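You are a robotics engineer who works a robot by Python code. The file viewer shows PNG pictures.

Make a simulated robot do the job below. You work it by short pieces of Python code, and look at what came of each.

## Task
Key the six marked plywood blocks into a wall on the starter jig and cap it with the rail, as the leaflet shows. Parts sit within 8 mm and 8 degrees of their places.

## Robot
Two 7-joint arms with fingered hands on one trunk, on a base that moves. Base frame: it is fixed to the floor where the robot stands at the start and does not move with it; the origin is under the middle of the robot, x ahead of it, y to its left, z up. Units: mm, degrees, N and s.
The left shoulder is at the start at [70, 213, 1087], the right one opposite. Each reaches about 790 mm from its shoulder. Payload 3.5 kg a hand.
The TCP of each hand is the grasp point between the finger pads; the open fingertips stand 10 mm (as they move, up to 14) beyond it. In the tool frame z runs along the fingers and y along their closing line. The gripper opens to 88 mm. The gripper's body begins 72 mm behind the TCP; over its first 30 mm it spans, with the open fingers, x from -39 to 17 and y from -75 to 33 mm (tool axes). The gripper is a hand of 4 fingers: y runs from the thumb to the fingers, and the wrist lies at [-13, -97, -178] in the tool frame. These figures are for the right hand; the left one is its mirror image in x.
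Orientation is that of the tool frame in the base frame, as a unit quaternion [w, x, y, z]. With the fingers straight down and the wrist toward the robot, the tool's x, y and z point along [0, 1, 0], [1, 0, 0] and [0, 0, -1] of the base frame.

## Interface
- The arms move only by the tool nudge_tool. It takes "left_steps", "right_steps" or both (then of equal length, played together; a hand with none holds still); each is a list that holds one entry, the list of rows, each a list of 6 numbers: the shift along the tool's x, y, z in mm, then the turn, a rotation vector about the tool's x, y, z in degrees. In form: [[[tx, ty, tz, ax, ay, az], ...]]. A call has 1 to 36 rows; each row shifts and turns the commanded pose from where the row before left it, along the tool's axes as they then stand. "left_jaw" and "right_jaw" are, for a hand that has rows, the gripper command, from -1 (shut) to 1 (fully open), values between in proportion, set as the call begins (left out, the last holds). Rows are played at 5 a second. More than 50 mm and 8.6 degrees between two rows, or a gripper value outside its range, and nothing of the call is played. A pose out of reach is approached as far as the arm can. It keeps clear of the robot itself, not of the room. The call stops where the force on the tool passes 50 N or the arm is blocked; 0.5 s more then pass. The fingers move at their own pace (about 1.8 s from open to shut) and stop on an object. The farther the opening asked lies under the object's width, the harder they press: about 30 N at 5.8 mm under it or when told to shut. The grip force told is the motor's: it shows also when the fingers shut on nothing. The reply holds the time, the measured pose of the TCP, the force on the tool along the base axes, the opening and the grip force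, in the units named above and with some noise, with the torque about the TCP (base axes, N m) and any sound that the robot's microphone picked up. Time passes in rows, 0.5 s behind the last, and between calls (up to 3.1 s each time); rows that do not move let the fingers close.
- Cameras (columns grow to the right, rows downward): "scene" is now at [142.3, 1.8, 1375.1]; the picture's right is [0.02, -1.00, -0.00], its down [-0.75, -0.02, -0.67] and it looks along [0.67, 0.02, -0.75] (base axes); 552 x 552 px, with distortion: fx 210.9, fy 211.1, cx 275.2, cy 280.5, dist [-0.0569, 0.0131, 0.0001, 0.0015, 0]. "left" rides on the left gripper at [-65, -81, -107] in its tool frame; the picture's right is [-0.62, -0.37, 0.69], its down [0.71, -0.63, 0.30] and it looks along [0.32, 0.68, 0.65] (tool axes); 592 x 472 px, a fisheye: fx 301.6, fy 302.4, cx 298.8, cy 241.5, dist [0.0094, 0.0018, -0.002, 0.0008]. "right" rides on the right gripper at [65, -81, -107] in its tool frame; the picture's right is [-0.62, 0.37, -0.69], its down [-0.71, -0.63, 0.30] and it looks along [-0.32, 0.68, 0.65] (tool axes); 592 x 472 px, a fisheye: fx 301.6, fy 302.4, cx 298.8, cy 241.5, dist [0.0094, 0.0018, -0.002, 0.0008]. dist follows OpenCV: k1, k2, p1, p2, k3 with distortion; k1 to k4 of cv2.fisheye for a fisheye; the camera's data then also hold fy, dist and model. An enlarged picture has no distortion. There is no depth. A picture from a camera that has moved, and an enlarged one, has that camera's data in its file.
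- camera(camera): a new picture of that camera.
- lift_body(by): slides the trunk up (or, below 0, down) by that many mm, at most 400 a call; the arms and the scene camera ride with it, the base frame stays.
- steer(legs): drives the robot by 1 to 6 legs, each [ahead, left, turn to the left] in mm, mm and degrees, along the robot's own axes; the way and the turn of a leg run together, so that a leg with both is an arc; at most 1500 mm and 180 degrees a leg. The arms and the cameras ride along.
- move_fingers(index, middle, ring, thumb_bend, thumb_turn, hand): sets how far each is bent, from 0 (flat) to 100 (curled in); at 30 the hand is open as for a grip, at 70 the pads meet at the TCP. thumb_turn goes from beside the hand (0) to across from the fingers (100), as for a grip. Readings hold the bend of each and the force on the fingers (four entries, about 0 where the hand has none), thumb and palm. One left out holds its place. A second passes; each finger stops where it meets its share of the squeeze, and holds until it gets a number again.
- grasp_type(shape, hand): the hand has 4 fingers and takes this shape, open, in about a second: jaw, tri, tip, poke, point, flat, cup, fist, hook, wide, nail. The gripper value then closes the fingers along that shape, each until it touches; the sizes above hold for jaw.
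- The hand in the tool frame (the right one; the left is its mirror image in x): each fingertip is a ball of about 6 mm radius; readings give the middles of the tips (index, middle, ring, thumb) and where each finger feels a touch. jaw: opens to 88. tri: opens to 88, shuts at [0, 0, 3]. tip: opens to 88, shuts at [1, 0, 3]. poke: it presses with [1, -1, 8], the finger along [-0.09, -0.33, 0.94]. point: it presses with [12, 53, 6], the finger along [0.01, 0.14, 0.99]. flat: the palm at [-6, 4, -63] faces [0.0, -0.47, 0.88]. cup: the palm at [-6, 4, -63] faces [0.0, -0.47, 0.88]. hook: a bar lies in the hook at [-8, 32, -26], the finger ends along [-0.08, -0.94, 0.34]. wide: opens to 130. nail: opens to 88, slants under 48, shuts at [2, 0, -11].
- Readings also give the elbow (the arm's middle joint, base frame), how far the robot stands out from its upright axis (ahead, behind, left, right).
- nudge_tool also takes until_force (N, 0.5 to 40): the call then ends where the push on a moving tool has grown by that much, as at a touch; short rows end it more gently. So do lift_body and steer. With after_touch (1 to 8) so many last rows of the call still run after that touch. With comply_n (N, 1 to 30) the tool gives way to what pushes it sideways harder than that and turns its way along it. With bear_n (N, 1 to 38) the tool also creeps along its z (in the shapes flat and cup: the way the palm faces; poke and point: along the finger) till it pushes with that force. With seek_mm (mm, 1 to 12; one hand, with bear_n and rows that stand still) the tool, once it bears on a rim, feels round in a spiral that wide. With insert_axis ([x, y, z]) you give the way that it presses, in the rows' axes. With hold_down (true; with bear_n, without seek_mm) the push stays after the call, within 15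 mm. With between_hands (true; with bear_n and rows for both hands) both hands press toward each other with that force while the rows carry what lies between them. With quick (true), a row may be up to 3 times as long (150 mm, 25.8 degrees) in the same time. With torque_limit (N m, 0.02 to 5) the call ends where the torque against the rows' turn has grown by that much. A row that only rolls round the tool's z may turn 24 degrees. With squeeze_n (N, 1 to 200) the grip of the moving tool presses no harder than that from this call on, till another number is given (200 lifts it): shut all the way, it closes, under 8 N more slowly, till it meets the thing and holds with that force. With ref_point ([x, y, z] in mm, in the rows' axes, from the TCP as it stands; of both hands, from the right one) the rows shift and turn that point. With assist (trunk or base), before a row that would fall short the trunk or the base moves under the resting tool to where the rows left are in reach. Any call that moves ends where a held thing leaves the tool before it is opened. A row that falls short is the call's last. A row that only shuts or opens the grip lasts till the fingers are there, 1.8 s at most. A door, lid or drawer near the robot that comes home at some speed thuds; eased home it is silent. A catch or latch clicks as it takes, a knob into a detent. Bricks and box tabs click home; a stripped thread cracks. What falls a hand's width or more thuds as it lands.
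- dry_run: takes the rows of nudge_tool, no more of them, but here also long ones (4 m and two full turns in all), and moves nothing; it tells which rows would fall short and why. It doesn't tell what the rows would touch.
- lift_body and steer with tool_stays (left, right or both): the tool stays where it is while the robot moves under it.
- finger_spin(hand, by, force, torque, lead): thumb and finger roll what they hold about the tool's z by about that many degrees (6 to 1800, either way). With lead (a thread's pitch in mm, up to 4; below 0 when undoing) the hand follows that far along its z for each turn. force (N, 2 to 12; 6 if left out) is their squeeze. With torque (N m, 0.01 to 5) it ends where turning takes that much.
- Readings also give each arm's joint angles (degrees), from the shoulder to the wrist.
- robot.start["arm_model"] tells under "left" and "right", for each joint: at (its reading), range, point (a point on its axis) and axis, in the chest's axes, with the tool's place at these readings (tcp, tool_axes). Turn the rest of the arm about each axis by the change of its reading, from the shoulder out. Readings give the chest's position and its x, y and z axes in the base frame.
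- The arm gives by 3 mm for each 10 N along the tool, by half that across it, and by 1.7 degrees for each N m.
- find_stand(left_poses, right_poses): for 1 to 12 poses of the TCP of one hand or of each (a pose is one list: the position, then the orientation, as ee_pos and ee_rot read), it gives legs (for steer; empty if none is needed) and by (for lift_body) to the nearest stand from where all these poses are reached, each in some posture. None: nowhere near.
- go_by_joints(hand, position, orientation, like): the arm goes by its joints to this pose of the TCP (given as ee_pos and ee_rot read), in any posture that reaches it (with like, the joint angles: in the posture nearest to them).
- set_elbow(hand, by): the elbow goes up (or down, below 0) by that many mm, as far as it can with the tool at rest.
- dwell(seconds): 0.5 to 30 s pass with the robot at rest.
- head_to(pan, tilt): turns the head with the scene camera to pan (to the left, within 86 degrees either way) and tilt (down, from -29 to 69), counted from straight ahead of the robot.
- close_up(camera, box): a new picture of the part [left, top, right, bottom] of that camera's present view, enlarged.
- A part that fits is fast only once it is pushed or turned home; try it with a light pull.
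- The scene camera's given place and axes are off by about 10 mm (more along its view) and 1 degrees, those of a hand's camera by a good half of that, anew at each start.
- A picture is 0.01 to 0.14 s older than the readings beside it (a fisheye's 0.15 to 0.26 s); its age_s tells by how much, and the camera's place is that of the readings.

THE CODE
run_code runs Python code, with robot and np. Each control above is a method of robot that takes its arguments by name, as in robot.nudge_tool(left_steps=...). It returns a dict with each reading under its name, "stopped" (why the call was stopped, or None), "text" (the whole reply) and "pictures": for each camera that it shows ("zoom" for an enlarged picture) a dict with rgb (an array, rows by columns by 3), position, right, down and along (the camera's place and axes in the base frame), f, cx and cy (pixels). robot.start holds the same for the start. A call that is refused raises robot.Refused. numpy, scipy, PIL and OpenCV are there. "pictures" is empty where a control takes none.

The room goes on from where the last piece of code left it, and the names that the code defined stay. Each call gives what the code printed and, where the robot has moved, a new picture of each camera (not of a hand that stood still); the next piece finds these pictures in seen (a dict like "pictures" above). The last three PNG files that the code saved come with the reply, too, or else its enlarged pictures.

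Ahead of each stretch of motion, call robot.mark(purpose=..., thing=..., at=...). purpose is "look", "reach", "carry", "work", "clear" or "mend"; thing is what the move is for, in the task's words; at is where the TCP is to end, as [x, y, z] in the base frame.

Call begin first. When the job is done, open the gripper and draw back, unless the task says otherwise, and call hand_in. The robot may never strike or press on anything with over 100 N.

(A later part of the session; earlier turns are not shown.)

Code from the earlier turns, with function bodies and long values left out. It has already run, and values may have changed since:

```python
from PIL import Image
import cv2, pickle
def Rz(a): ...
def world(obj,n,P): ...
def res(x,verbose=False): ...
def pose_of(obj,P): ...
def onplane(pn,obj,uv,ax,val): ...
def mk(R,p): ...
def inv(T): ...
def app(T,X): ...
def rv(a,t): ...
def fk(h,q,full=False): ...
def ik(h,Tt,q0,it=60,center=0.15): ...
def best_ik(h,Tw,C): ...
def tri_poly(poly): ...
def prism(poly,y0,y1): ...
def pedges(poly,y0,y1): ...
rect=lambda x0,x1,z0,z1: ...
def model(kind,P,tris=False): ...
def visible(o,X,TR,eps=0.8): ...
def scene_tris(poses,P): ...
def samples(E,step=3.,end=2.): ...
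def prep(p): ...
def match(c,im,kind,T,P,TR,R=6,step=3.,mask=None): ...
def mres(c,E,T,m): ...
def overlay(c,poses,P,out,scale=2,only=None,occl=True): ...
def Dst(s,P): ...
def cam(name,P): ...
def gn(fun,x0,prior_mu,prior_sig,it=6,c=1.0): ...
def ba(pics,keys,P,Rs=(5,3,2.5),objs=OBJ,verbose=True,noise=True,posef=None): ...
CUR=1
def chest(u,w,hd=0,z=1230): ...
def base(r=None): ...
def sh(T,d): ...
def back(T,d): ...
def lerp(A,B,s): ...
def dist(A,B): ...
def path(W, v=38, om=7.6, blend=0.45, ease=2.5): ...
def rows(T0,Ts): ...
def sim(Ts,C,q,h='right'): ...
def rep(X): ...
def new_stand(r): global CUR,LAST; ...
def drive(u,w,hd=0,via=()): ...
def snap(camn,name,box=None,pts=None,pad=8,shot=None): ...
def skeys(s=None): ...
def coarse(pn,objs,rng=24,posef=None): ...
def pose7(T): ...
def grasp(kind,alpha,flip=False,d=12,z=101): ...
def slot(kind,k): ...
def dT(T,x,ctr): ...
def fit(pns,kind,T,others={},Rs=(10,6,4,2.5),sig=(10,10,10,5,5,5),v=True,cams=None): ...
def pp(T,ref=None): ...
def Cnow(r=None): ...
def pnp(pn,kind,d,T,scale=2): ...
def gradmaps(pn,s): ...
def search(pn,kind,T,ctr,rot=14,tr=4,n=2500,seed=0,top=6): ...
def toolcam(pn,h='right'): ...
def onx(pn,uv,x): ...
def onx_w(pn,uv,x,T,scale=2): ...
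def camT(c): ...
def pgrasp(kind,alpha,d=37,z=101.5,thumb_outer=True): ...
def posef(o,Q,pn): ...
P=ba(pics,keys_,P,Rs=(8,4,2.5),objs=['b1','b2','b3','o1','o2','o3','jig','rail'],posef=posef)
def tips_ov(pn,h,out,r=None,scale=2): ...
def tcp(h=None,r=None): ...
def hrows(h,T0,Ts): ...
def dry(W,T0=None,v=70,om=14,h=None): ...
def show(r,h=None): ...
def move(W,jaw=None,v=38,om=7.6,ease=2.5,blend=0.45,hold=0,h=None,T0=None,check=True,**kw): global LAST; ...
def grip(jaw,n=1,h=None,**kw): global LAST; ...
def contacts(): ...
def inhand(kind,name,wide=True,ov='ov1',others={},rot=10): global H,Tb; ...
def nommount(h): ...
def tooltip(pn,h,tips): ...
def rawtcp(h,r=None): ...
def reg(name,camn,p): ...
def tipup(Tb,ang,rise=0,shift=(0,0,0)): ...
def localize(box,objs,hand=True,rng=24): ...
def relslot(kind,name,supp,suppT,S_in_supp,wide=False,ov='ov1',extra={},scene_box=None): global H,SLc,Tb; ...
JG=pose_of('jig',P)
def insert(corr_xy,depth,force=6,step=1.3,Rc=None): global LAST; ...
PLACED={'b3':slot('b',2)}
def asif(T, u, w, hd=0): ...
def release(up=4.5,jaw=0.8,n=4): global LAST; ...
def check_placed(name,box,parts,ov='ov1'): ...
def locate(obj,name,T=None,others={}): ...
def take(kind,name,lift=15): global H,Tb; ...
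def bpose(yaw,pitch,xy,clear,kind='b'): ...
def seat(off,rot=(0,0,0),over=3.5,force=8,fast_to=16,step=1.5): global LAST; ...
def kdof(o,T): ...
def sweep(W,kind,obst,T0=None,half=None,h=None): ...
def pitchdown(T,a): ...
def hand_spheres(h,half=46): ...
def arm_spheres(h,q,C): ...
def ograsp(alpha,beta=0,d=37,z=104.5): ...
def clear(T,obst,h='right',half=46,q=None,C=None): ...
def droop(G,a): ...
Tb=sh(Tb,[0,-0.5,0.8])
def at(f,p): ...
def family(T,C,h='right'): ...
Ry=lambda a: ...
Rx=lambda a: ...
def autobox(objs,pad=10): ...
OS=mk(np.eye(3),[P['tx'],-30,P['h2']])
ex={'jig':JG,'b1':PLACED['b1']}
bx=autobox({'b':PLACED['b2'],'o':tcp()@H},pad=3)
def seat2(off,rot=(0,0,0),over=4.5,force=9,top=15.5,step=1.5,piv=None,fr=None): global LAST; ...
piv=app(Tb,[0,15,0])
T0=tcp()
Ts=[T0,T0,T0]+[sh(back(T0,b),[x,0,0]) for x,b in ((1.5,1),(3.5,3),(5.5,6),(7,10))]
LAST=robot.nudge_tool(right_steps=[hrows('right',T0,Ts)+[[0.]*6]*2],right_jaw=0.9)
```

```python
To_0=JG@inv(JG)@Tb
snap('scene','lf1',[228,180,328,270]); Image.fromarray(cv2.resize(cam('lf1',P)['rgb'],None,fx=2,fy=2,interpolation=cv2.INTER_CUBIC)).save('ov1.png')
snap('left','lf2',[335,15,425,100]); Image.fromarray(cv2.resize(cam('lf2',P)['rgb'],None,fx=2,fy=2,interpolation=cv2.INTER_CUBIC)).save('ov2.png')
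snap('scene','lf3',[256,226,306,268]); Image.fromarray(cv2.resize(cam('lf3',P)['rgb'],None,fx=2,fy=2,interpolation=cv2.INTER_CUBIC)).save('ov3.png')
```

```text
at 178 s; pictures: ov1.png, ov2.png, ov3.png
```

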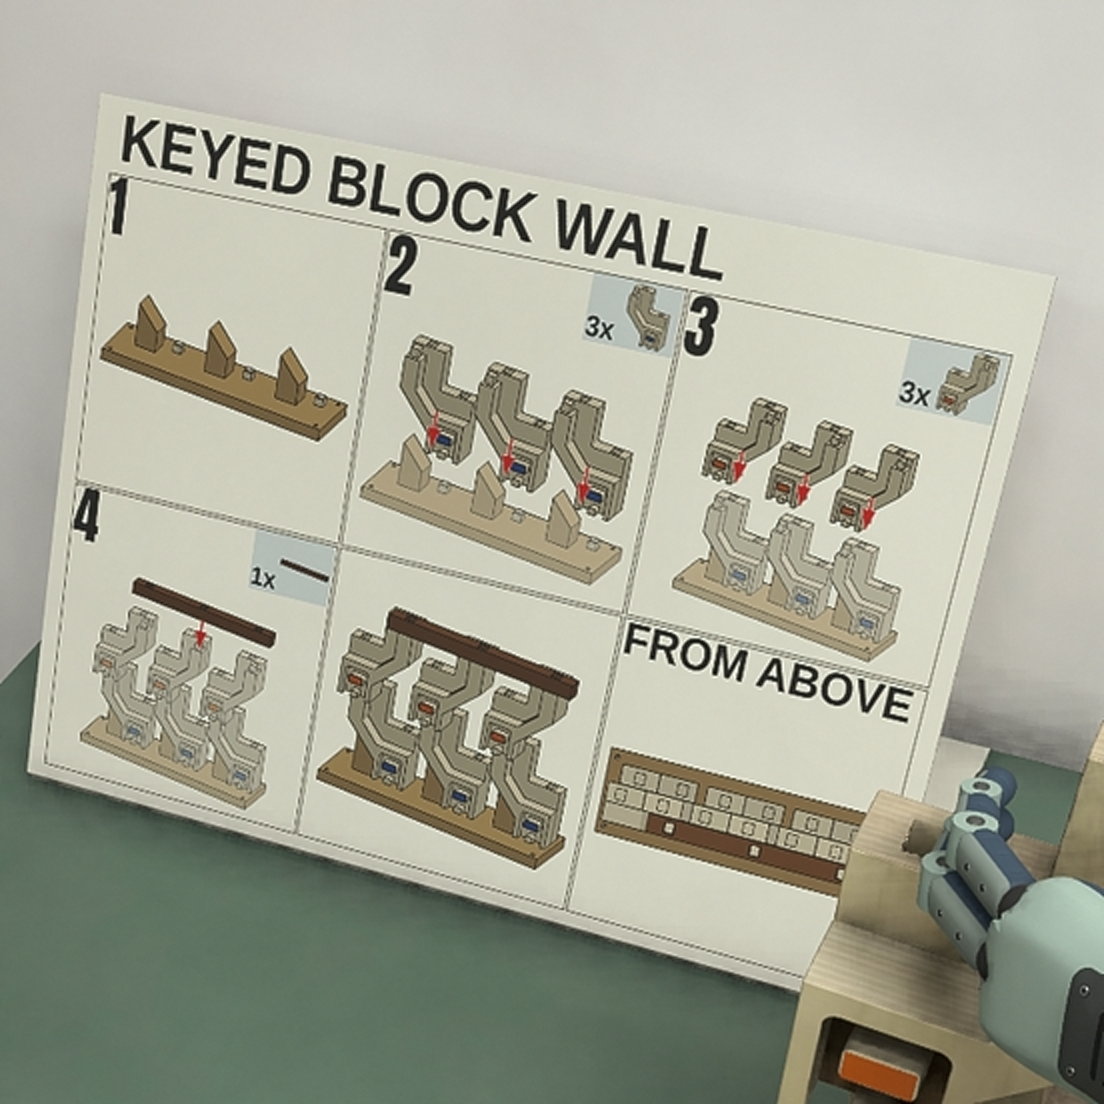

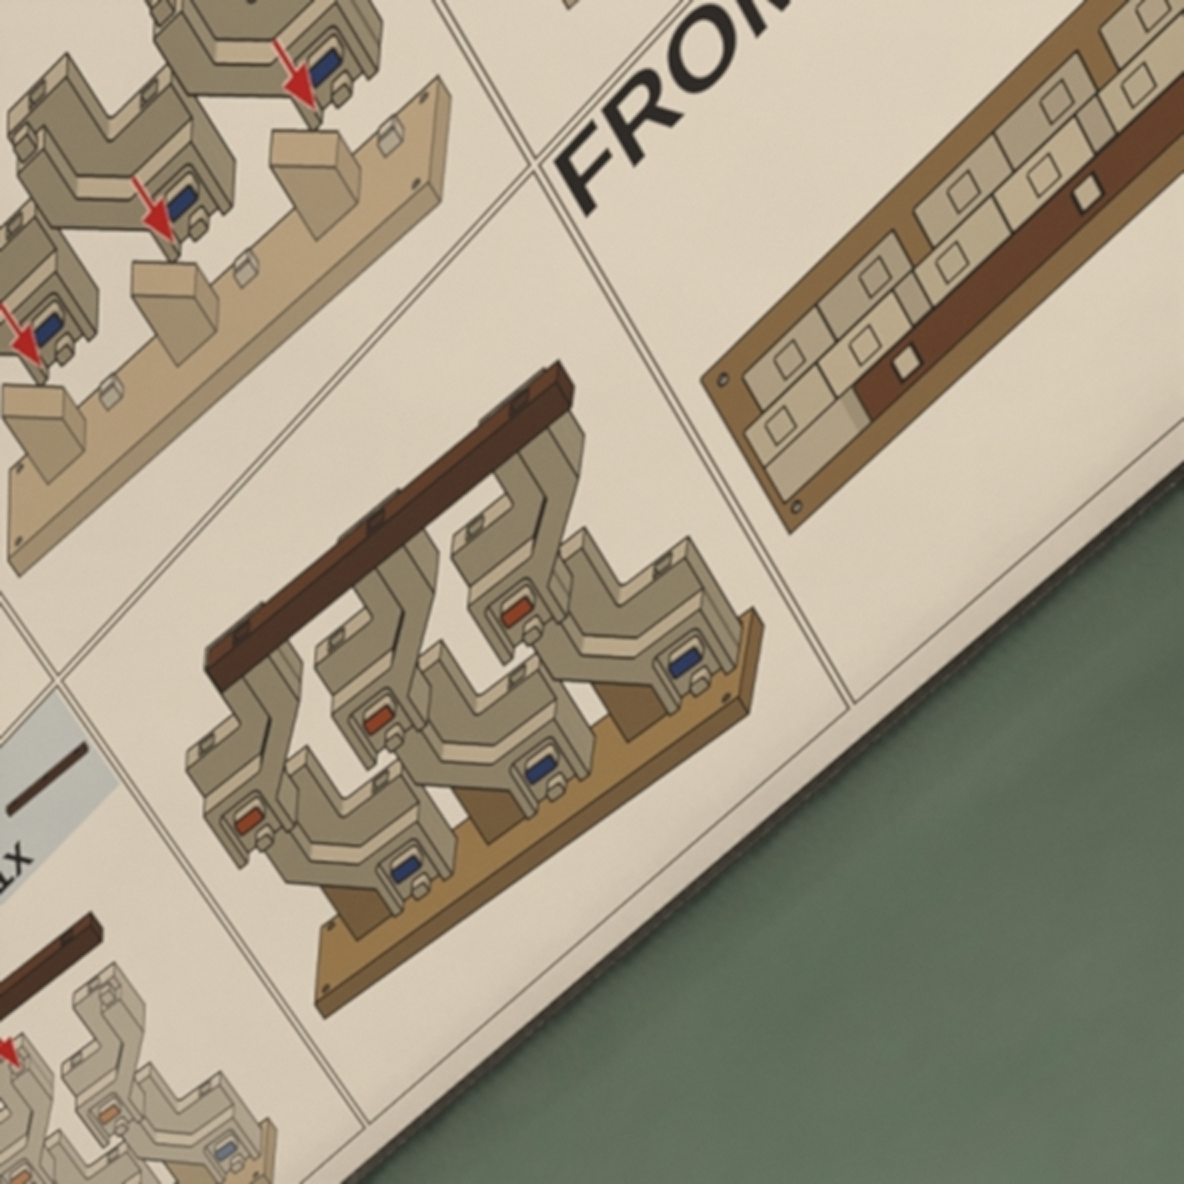

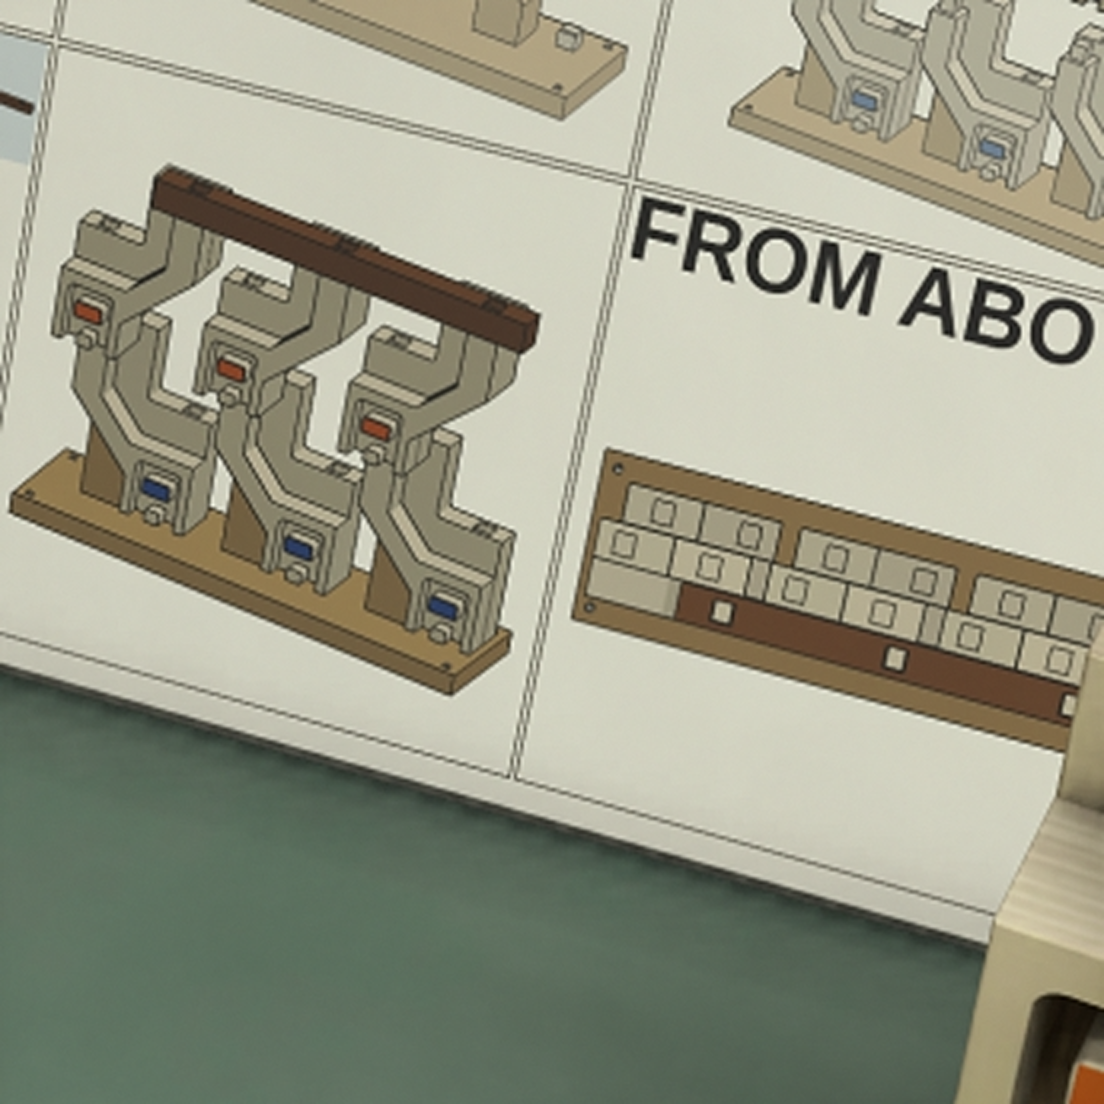

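```python
dd=inv(SLc)@Tb; PLACED['b2']=mk(Rz(0.3),slot('b',0)[:3,3]+[0.2,0,0.2]); PLACED['o2']=PLACED['b2']@OS@dd
print(pp(PLACED['o2'],slot('o',0)), 'tenon',app(PLACED['o2'],[-P['tx'],-15,P['h2']])-app(slot('o',0),[-P['tx'],-15,P['h2']]))
To3=pose_of('o3',P)
for al in (-4,3):
  Tp3=To3@ograsp(al,0); print('alpha',al,Tp3[:3,3])
  for hd in (0,20,40):
    for w in (-420,-460,-500):
        print('  ',hd,w,[int(round(best_ik('right',Tp3,chest(u,w,hd,1228))[0])) for u in (0,80,160,240,320)])
```

```text
d [-0.38 -0.25  1.61] rot [-0.17  4.32  0.06] tenon [ 9.64  0.22 -4.48]
alpha -4 [239.91 214.17 822.25]
   0 -420 [-32, -20, -19, -31, -52]
   0 -460 [-63, -57, -54, -66, -88]
   0 -500 [-100, -93, -89, -101, -120]
   20 -420 [30, 40, 42, 42, 34]
   20 -460 [-17, 19, 24, 19, -15]
   20 -500 [-51, -38, -30, -34, -50]
   40 -420 [43, 39, 40, 41, 45]
   40 -460 [26, 40, 39, 41, 45]
   40 -500 [-26, 18, 28, 29, 26]
alpha 3 [239.91 214.17 822.25]
   0 -420 [-51, -41, -40, -50, -68]
   0 -460 [-86, -77, -72, -84, -107]
   0 -500 [-121, -113, -112, -122, -135]
   20 -420 [17, 30, 33, 31, 18]
   20 -460 [-37, -20, -13, -19, -33]
   20 -500 [-76, -59, -48, -52, -68]
   40 -420 [37, 41, 40, 41, 45]
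   40 -460 [-8, 30, 37, 39, 35]
   40 -500 [-47, -23, -6, -2, -11]
at 178 s; pictures: none, as the robot has not moved
```

```python
G3=mk(np.eye(3),[0.5,0,0])@ograsp(-1,0,d=37); Tp3=To3@G3; st3=(170,-450,26)
T0=tcp(); TRV=asif(sh(Tp3,[0,0,215]),*st3); print(TRV[:3,3])
Wr=[back(T0,55),sh(back(T0,105),[25,0,15]),TRV]
obst={**PLACED,'o3':To3}
print(sweep(Wr,None,obst)); print(dry(Wr,v=38,om=7.6))
Hh=inv(droop(G3,6)); A=sh(slot('o',1),[0,0,62])@inv(Hh)
for stp in [(215,-690,26),(240,-690,26),(215,-680,15),(230,-660,10)]:
    U=mk(Rz(90+st3[2]),[st3[0],st3[1],0])@inv(mk(Rz(90+stp[2]),[stp[0],stp[1],0]))@A
    W=Wr+[asif(T,*st3) for T in (back(Tp3,60),Tp3,sh(Tp3,[0,0,60]),U)]+[asif(sh(A,[0,0,-66]),*stp)]
    print(stp,U[:3,3],dry(W,v=70,om=14)[:200])
    q,wv=sim(path([T0]+Wr,v=25,om=6),Cnow(),LAST['right_joint angles']); C=chest(*st3,z=1228)
    q,wv1=sim(path([sh(Tp3,[0,0,215]),Tp3],v=25),C,q); cl=clear(Tp3,{k:PLACED[k] for k in('b3','o2')},q=q,C=C); qp=q.round()
    q,wv2=sim(path([Tp3,sh(Tp3,[0,0,60]),U],v=25,om=6),C,q)
    q,wv3=sim(path([A,sh(A,[0,0,-66])],v=15),chest(*stp,z=1228),q); print('   ',wv,qp,wv1,cl,wv2,q.round(),wv3)
```

```text
[ 197.87  -29.54 1037.25]
part,fingers,camera,body: {'b3': [999, 64, 163, 119], 'b1': [999, 75, 133, 119], 'b2': [999, 82, 187, 131], 'o2': [999, 5, 101, 22], 'o3': [999, 202, 319, 261]}
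13 rows: every row is in reach
(215, -690, 26) [  74.17  202.54 1119.39] 17 rows: every row is in reach
    [ 0.  0. 11.] [ 79.  35.  18.  34. -37. -48. -74.] [ 0.   0.  32.3] {'b3': [187, 124, 177, 149], 'o2': [329, 348, 327, 304]} [ 0.   0.  25.5] [ 118.   -4.  -13.  107.  -49.   71. -122.] [ 0.   0.  19.2]
(240, -690, 26) [  49.17  202.54 1119.39] 17 rows: every row is in reach
    [ 0.  0. 11.] [ 79.  35.  18.  34. -37. -48. -74.] [ 0.   0.  32.3] {'b3': [187, 124, 177, 149], 'o2': [329, 348, 327, 304]} [ 0.  0. 25.] [ 119.   -2.   -5.  105.  -35.   69. -116.] [ 0.   0.  20.7]
(215, -680, 15) [ -46.68  162.45 1119.39] 17 rows: every row is in reach
    [ 0.  0. 11.] [ 79.  35.  18.  34. -37. -48. -74.] [ 0.   0.  32.3] {'b3': [187, 124, 177, 149], 'o2': [329, 348, 327, 304]} [ 0.   0.  21.6] [ 117.   -5.    5.  100.  -36.   63. -123.] [ 0.  0. 18.]
(230, -660, 10) [-108.14  117.87 1119.39] 17 rows: every row is in reach
    [ 0.  0. 11.] [ 79.  35.  18.  34. -37. -48. -74.] [ 0.   0.  32.3] {'b3': [187, 124, 177, 149], 'o2': [329, 348, 327, 304]} [ 0.  0. 19.] [ 116.   -8.   15.   98.  -28.   62. -123.] [ 0.   0.  15.5]
at 178 s; pictures: scene
```

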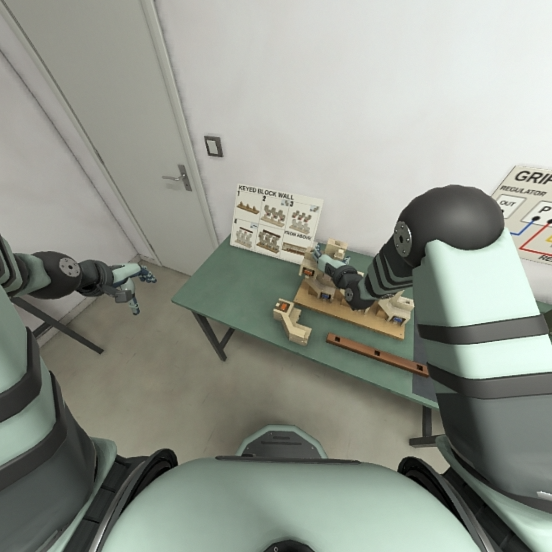

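```python
robot.mark(purpose='clear',thing='first orange block',at=rep(Wr[1][:3,3]))
r=move(Wr,jaw=0.8,v=34,om=7.6)
check_placed('ck4',autobox({'j':JG,'o':PLACED['o2']},pad=3),['b2','o2'])
```

```text
t 181.8 stop: None | tcp [ 198.94  -29.5  1040.4 ] F [0.49 0.09 0.  ] Tq [-0.04 -0.02 -0.02] w 80.9 gf 0.0 meanF 
  fingers [0.0, 0.0, 0.0, 0.0, 0.1, 0.0] tips [[4.6, 43.3, 4.1], [-9.3, 45.6, 3.9], [-23.1, 46.1, 1.2], [0.0, -45.6, 3.7]] q [123.9, 31.6, -12.2, 63.2, -49.9, -48.2, -58.4] chest z 1226.6
  rows 15 err to goal [1.07 0.04 3.15] 0.19
fit b dx [-0.28 -0.03  0.63  0.01 -0.4  -0.26] sd [0.13 0.75 0.91 0.37 0.21 0.29] [('ck4', 305, 310, 0.3)]
b2 d [ 0.36 -0.18  0.9 ] rot [ 0.01 -0.4  -0.26]
fit o dx [-0.74  0.01  0.69  0.35 -0.17  0.05] sd [0.08 0.58 0.54 0.16 0.07 0.15] [('ck4', 506, 512, 0.29)]
o2 d [-0.5   0.49  0.6 ] rot [ 0.35 -0.17  0.05]
at 182 s; pictures: scene, right, ov1.png
```

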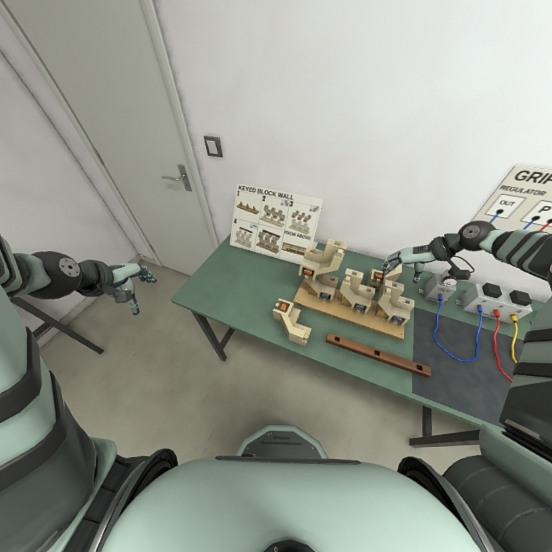

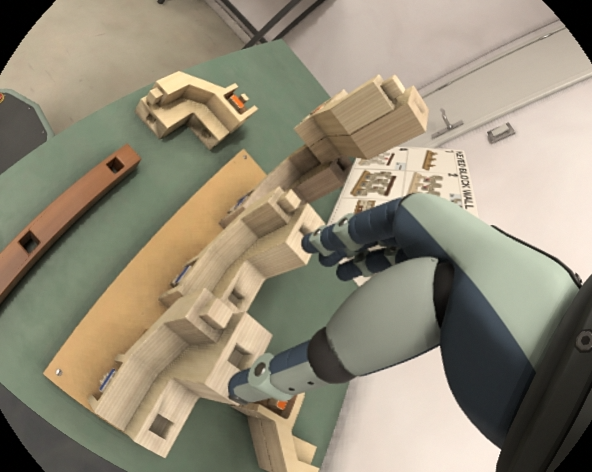

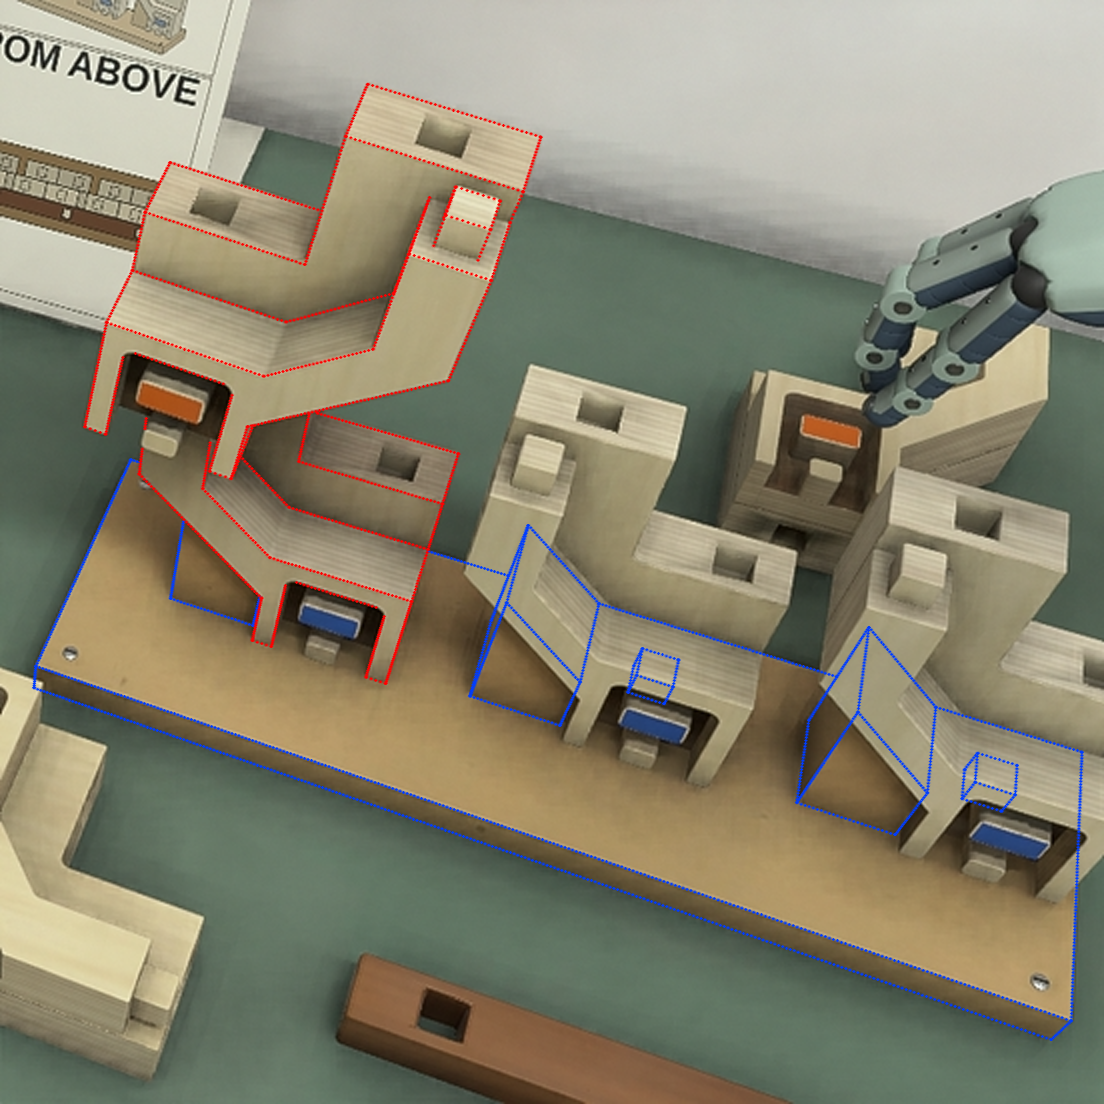

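```python
robot.mark(purpose='reach',thing='second orange block, behind the blue row',at=rep(Tp3[:3,3]))
r=drive(*st3)
bx=autobox({o:pose_of(o,P) for o in ('jig','rail','o1','o3')}); print(bx)
localize(bx,['jig','rail','o1'],hand=False)
print(tcp()[:3,3],'left',tcp('left')[:3,3])
overlay(cam('cL%d'%CUR,P),{'jig':JG,**PLACED,'o1':pose_of('o1',P),'rail':pose_of('rail',P),'o3':To3},P,'ov2')
```

```text
[[180.5, -177.7, 4.0]] -> [ 171.33 -451.72] hd 26.081312096092702
t 184.1 stop: None | tcp [ 239.49  209.81 1039.2 ] F [-0.76  0.26 -0.3 ] Tq [-0.02  0.04  0.01] w 80.9 gf 0.2 meanF 
  fingers [0.1, 0.0, 0.1, 0.1, 0.0, 0.0] tips [[4.6, 43.3, 4.1], [-9.3, 45.6, 3.9], [-23.1, 46.1, 1.2], [0.0, -45.6, 3.7]] q [123.7, 31.6, -11.9, 62.8, -49.7, -48.8, -58.1] chest z 1226.7
[217, 289, 415, 467]
coarse 0.0 0.0 0
cL12 ['jig 0.22(519)', 'rail 0.16(324)', 'o1 0.11(333)']
[0.76, -5.62, -0.15] [ 171.13 -451.47]
[ 239.26  210.05 1039.2 ] left [-314.39 -220.33 1126.1 ]
at 184 s; pictures: scene, right, left, ov2.png
```

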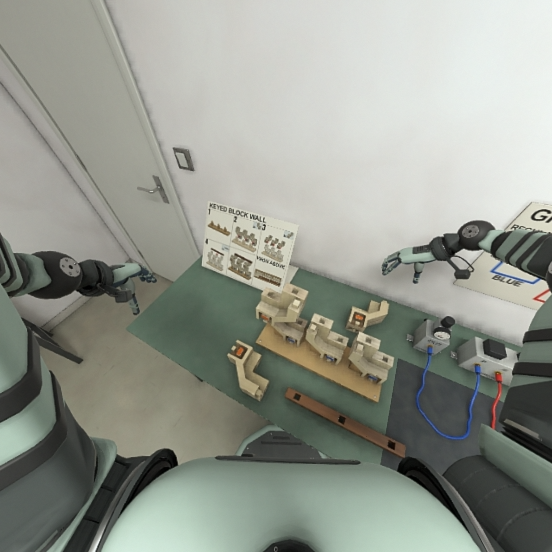

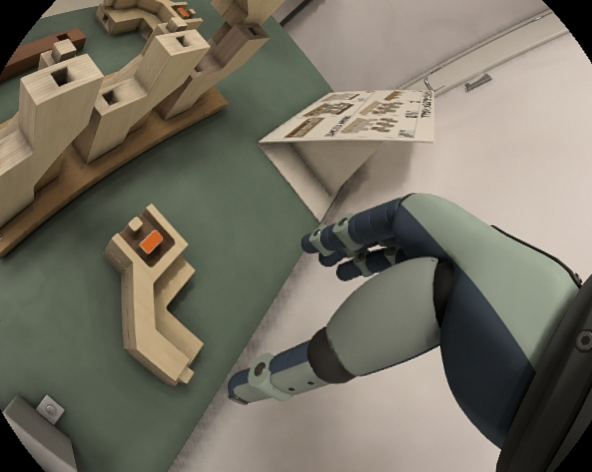

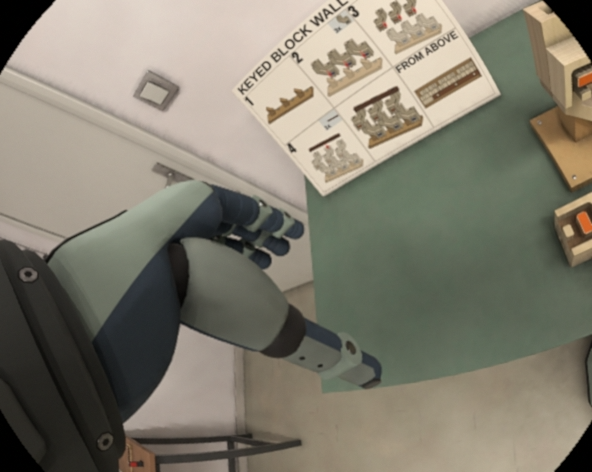

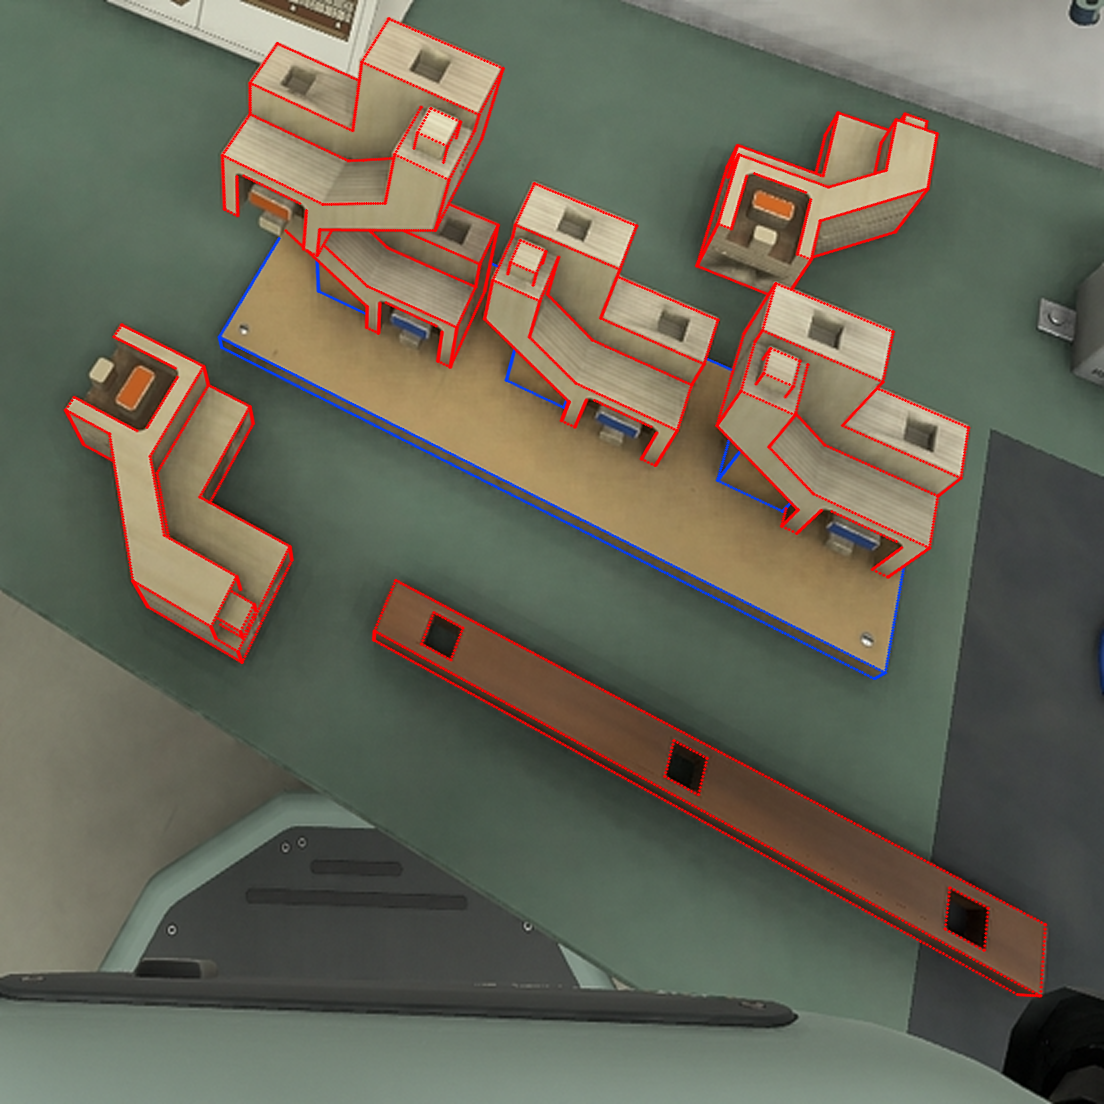

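```python
def boxclear(SP,lo,hi):
    X=SP[:,:3]; d=np.linalg.norm(np.maximum(0,np.maximum(np.array(lo)-X,X-np.array(hi))),axis=1)-SP[:,3]; return int(d.min())
G=G3; Tg=To3@G
q=ik('right',inv(Cnow())@Tg,LAST['right_joint angles'],it=20,center=0)[0]
SP=np.concatenate([np.c_[app(Tg,s[:,:3]),s[:,3]] for s in hand_spheres('right')]+[arm_spheres('right',q,Cnow())])
print(q,'regulator',boxclear(SP,[385,130,800],[470,240,965]),'wall',boxclear(SP,[-500,317,0],[900,400,2000]),arm_spheres('right',q,Cnow())[:4].round())
r=move([back(Tg,60)],v=28,hold=2)
if r:
    Tb=locate('o3','pg_o3',To3,others=PLACED); Tb1=Tb; Tb=Tb@mk(np.eye(3),[0.3,-0.8,0]); Tg=Tb@G
    print('goal in tool',app(inv(tcp()),Tg[:3,3]),dist(tcp(),Tg))
    q2=ik('right',inv(Cnow())@Tg,LAST['right_joint angles'],it=10,center=0)[0]
    SP=np.concatenate([np.c_[app(Tg,s[:,:3]),s[:,3]] for s in hand_spheres('right')]+[arm_spheres('right',q2,Cnow())]); print('regulator',boxclear(SP,[385,130,800],[470,240,965]))
    overlay(cam('pg_o3',P),{'o3':Tb1},P,'ov1')
```

```text
[ 77.5   33.77  14.66  29.19 -45.35 -47.2  -66.2 ] regulator 14 wall 48 [[ 385.  178. 1026.   40.]
 [ 369.  194. 1017.   40.]
 [ 353.  209. 1009.   40.]
 [ 368.  -11. 1144.   48.]]
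t 186.2 stop: None | tcp [236.84 213.16 882.6 ] F [ 0.57  0.21 -0.7 ] Tq [-0.04  0.01  0.  ] w 80.9 gf 0.0 meanF [-0.08 -0.35  0.04]
  fingers [0.1, 0.0, 0.0, 0.1, 0.0, 0.0] tips [[4.6, 43.3, 4.1], [-9.3, 45.6, 3.9], [-23.1, 46.1, 1.2], [0.0, -45.6, 3.7]] q [95.5, 33.6, -0.3, 47.3, -48.1, -41.2, -64.7] chest z 1227.0
  rows 10 err to goal [-3.6   0.02  0.36] 0.35
fit o dx [-0.49  0.91 -0.92 -0.03 -0.01  0.12] sd [0.11 0.06 0.18 0.12 0.1  0.09] [('pg_o3', 384, 453, 0.17)]
o3 d [-0.31  0.84 -0.88] rot [-0.03 -0.01  0.12]
goal in tool [-0.53 -3.51 60.5 ] (np.float64(60.60777327157224), np.float64(0.3479845638804078))
regulator 13
at 186 s; pictures: scene, right, ov1.png
```

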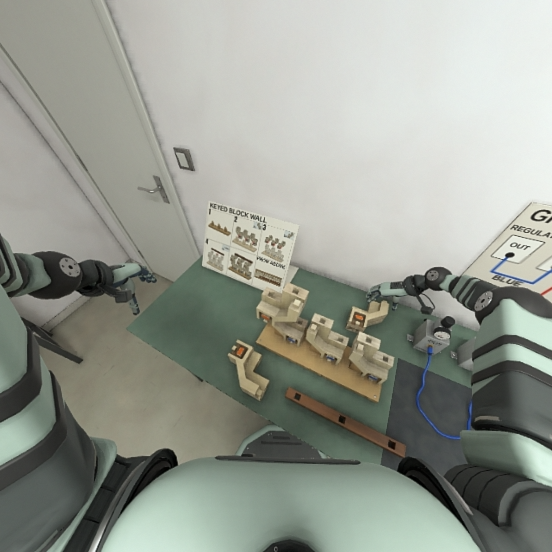

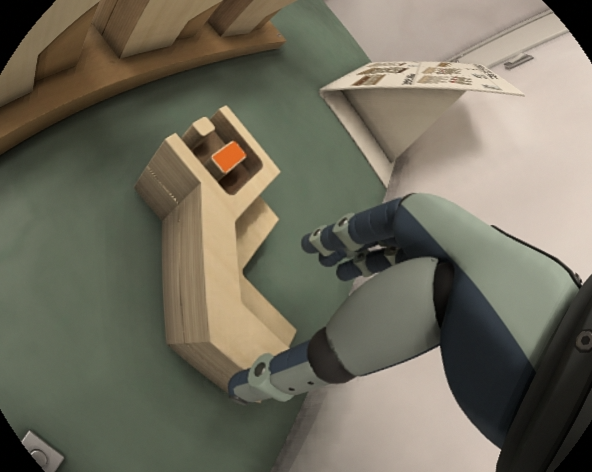

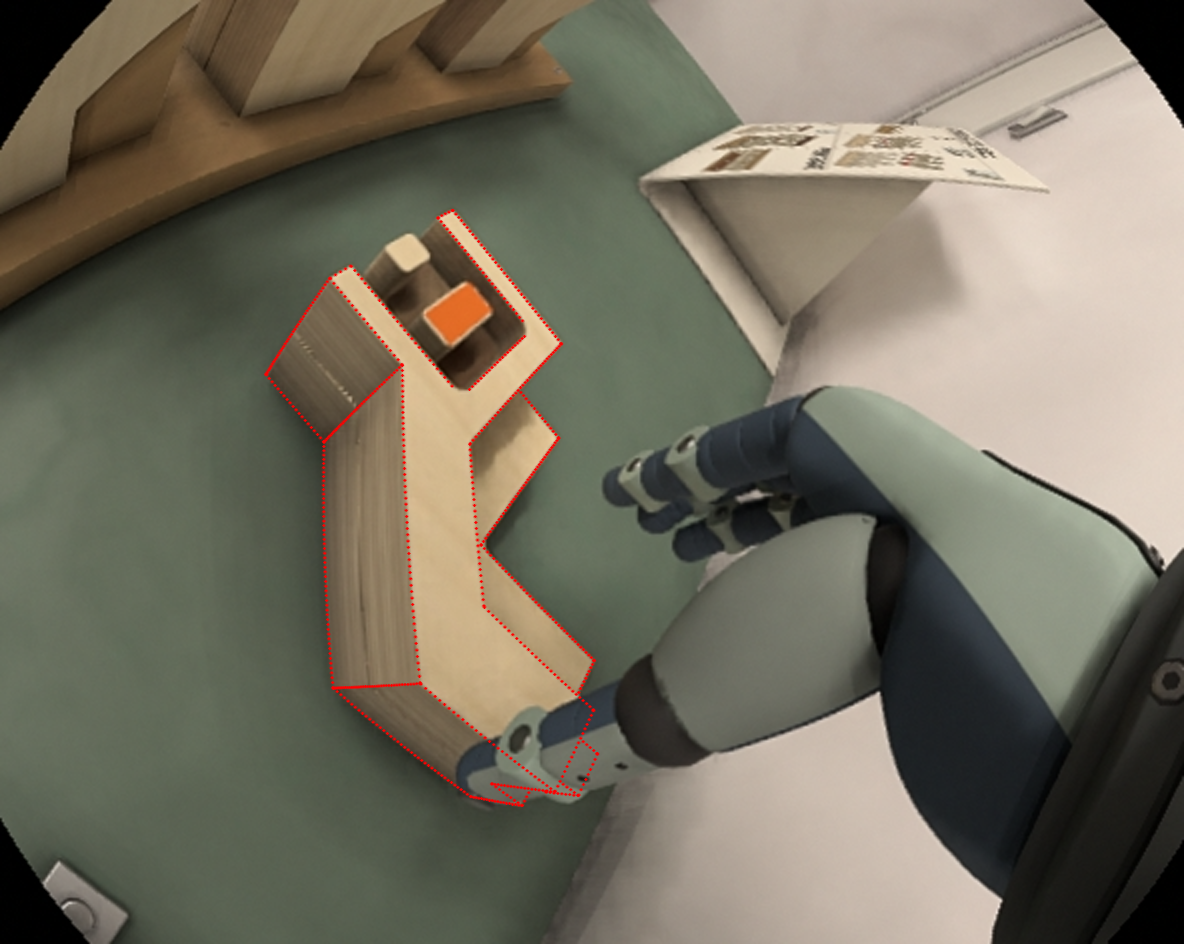

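```python
r=move([back(sh(Tg,[-1.0,0,0]),30),sh(Tg,[-1.0,0,0])],v=12)
e=app(inv(tcp()),Tg[:3,3]); print('goal in tool',e)
if r and not r['stopped'] and np.abs(e).max()<3.2 and np.linalg.norm(r['right_force'])<3 and max(r['right_finger forces'])<1:
    grip(-1,n=4); H=inv(tcp())@Tb1; inhand('o','ih_o3',wide=False)
```

```text
t 187.9 stop: None | tcp [242.59 212.93 823.3 ] F [-0.44  0.73 -0.2 ] Tq [-0.02  0.02  0.03] w 80.9 gf 0.1 meanF 
  fingers [0.2, 0.0, 0.0, 0.0, 1.0, 0.0] tips [[4.6, 43.3, 4.1], [-9.3, 45.6, 3.9], [-23.1, 46.1, 1.2], [0.0, -45.6, 3.7]] q [77.7, 34.5, 16.7, 29.8, -43.3, -49.0, -68.4] chest z 1227.1
   ['right_touch: [-, -, -, [3.2, -27.6, -37.2]]']
  rows 7 err to goal [ 3.4  -2.21  1.18] 0.66
goal in tool [-2.27  2.34  1.2 ]
at 188 s; pictures: scene, right
```

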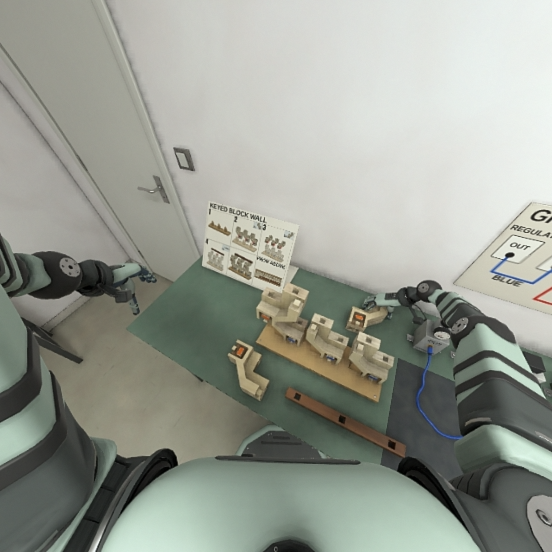

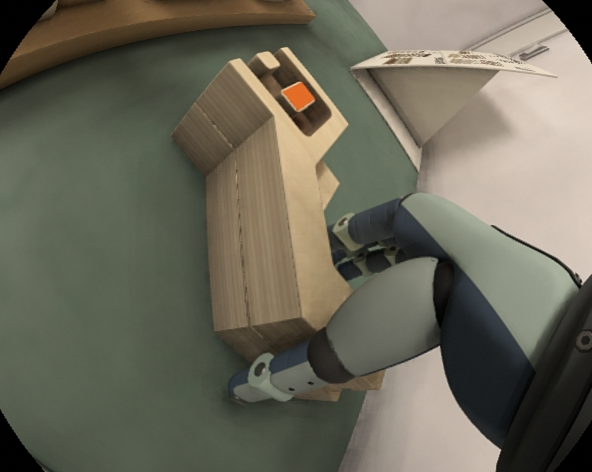

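```python
LAST=robot.nudge_tool(right_steps=[[[-1.8,0.8,-1.0,0,0,0]]+[[0.]*6]*6],right_jaw=-1); show(LAST)
H=inv(tcp())@Tb1; inhand('o','ih_o3',wide=False)
```

```text
t 190.5 stop: None | tcp [241.33 214.72 823.3 ] F [-0.75 -0.35 -0.4 ] Tq [0.03 0.08 0.02] w 62.9 gf 14.6 meanF [ 0.13 -0.6   0.58]
  fingers [1.9, 6.3, 0.5, 0.1, 8.5, 0.0] tips [[5.1, 34.8, 4.7], [-10.3, 34.5, 3.4], [-23.5, 34.9, 0.1], [1.1, -34.4, 2.5]] q [77.1, 34.5, 17.9, 28.9, -42.8, -49.8, -68.8] chest z 1227.0
   ['right_touch: [[5.0, 30.8, 4.5], [-9.3, 30.5, 2.9], [-22.3, 30.8, 0.2], [1.7, -29.9, 2.9]]']
fit o dx [ 0.37 -1.07  0.69 -0.08 -0.28 -0.4 ] sd [0.08 0.05 0.1  0.08 0.07 0.07] [('ih_o3', 351, 410, 0.21)]
in-hand turn [0.28 0.09 0.4 ] | block p [181.76 108.37 829.55] rot [-90.12  -1.     0.56]
contacts [[30.6, 10.7, 100.0], [30.8, 9.0, 114.3], [30.3, 6.1, 127.3], [91.3, 9.4, 104.0]]
tips [[26.6, 10.9, 99.9], [26.7, 9.4, 115.3], [26.2, 6.0, 128.4], [95.8, 9.0, 104.6]]
at 191 s; pictures: scene, right, ov1.png
```

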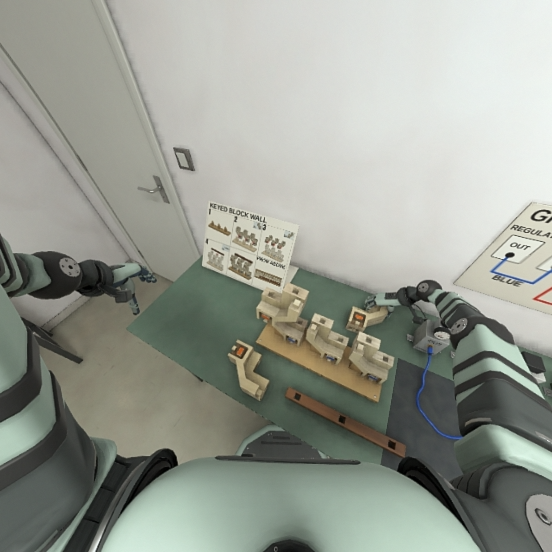

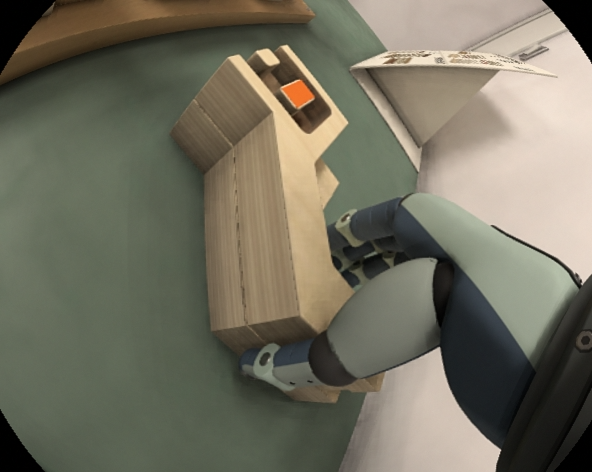

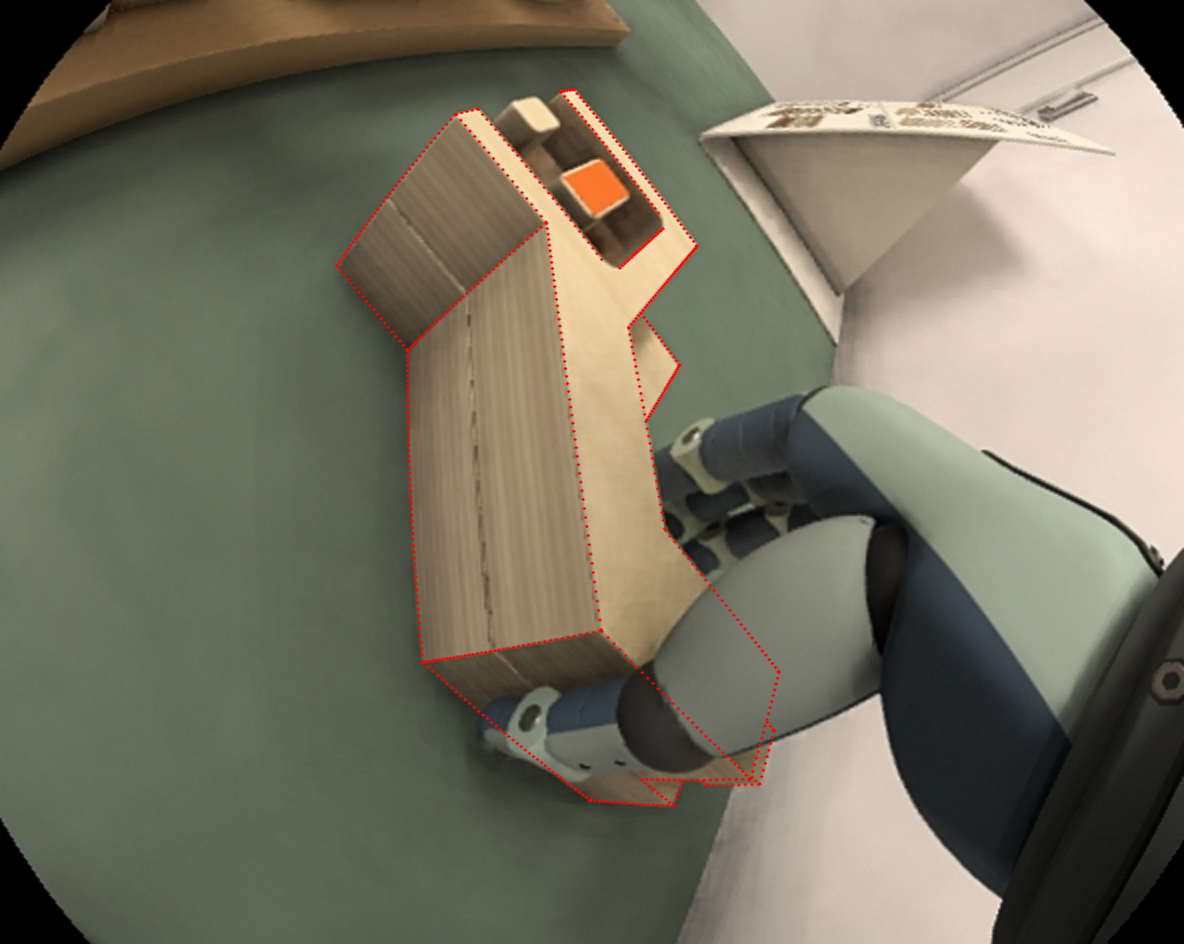

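```python
grip(-1,n=2)
f=LAST['right_finger forces']
if f[4]>22:
    inhand('o','ih_o3a',wide=False,ov=None)
    SL_=PLACED['b1']@OS
    robot.mark(purpose='carry',thing='second orange block onto the middle blue tenon',at=rep((SL_@inv(H))[:3,3]))
    T0=tcp(); r=move([sh(T0,[0,0,28])],v=9,hold=1)
    inhand('o','ih_o3b',wide=True)
    print('lowest',app(Tb,model('o',P).reshape(-1,3))[:,2].min())
```

```text
t 191.4 stop: None | tcp [241.5  214.86 823.3 ] F [-2.33 -0.04  0.1 ] Tq [ 0.01  0.05 -0.01] w 56.9 gf 21.8 meanF [-0.45 -0.55 -0.03]
  fingers [6.2, 10.2, 1.5, 0.0, 17.4, 0.0] tips [[5.4, 33.6, 4.2], [-8.7, 33.3, 3.9], [-22.7, 32.9, 0.0], [1.1, -34.4, 2.5]] q [77.2, 34.5, 17.8, 29.0, -42.8, -49.7, -68.8] chest z 1227.0
   ['right_touch: [[4.8, 29.8, 5.0], [-9.0, 28.6, 3.7], [-22.8, 28.6, -0.5], [1.2, -30.7, 3.2]]']
at 191 s; pictures: scene, right
```

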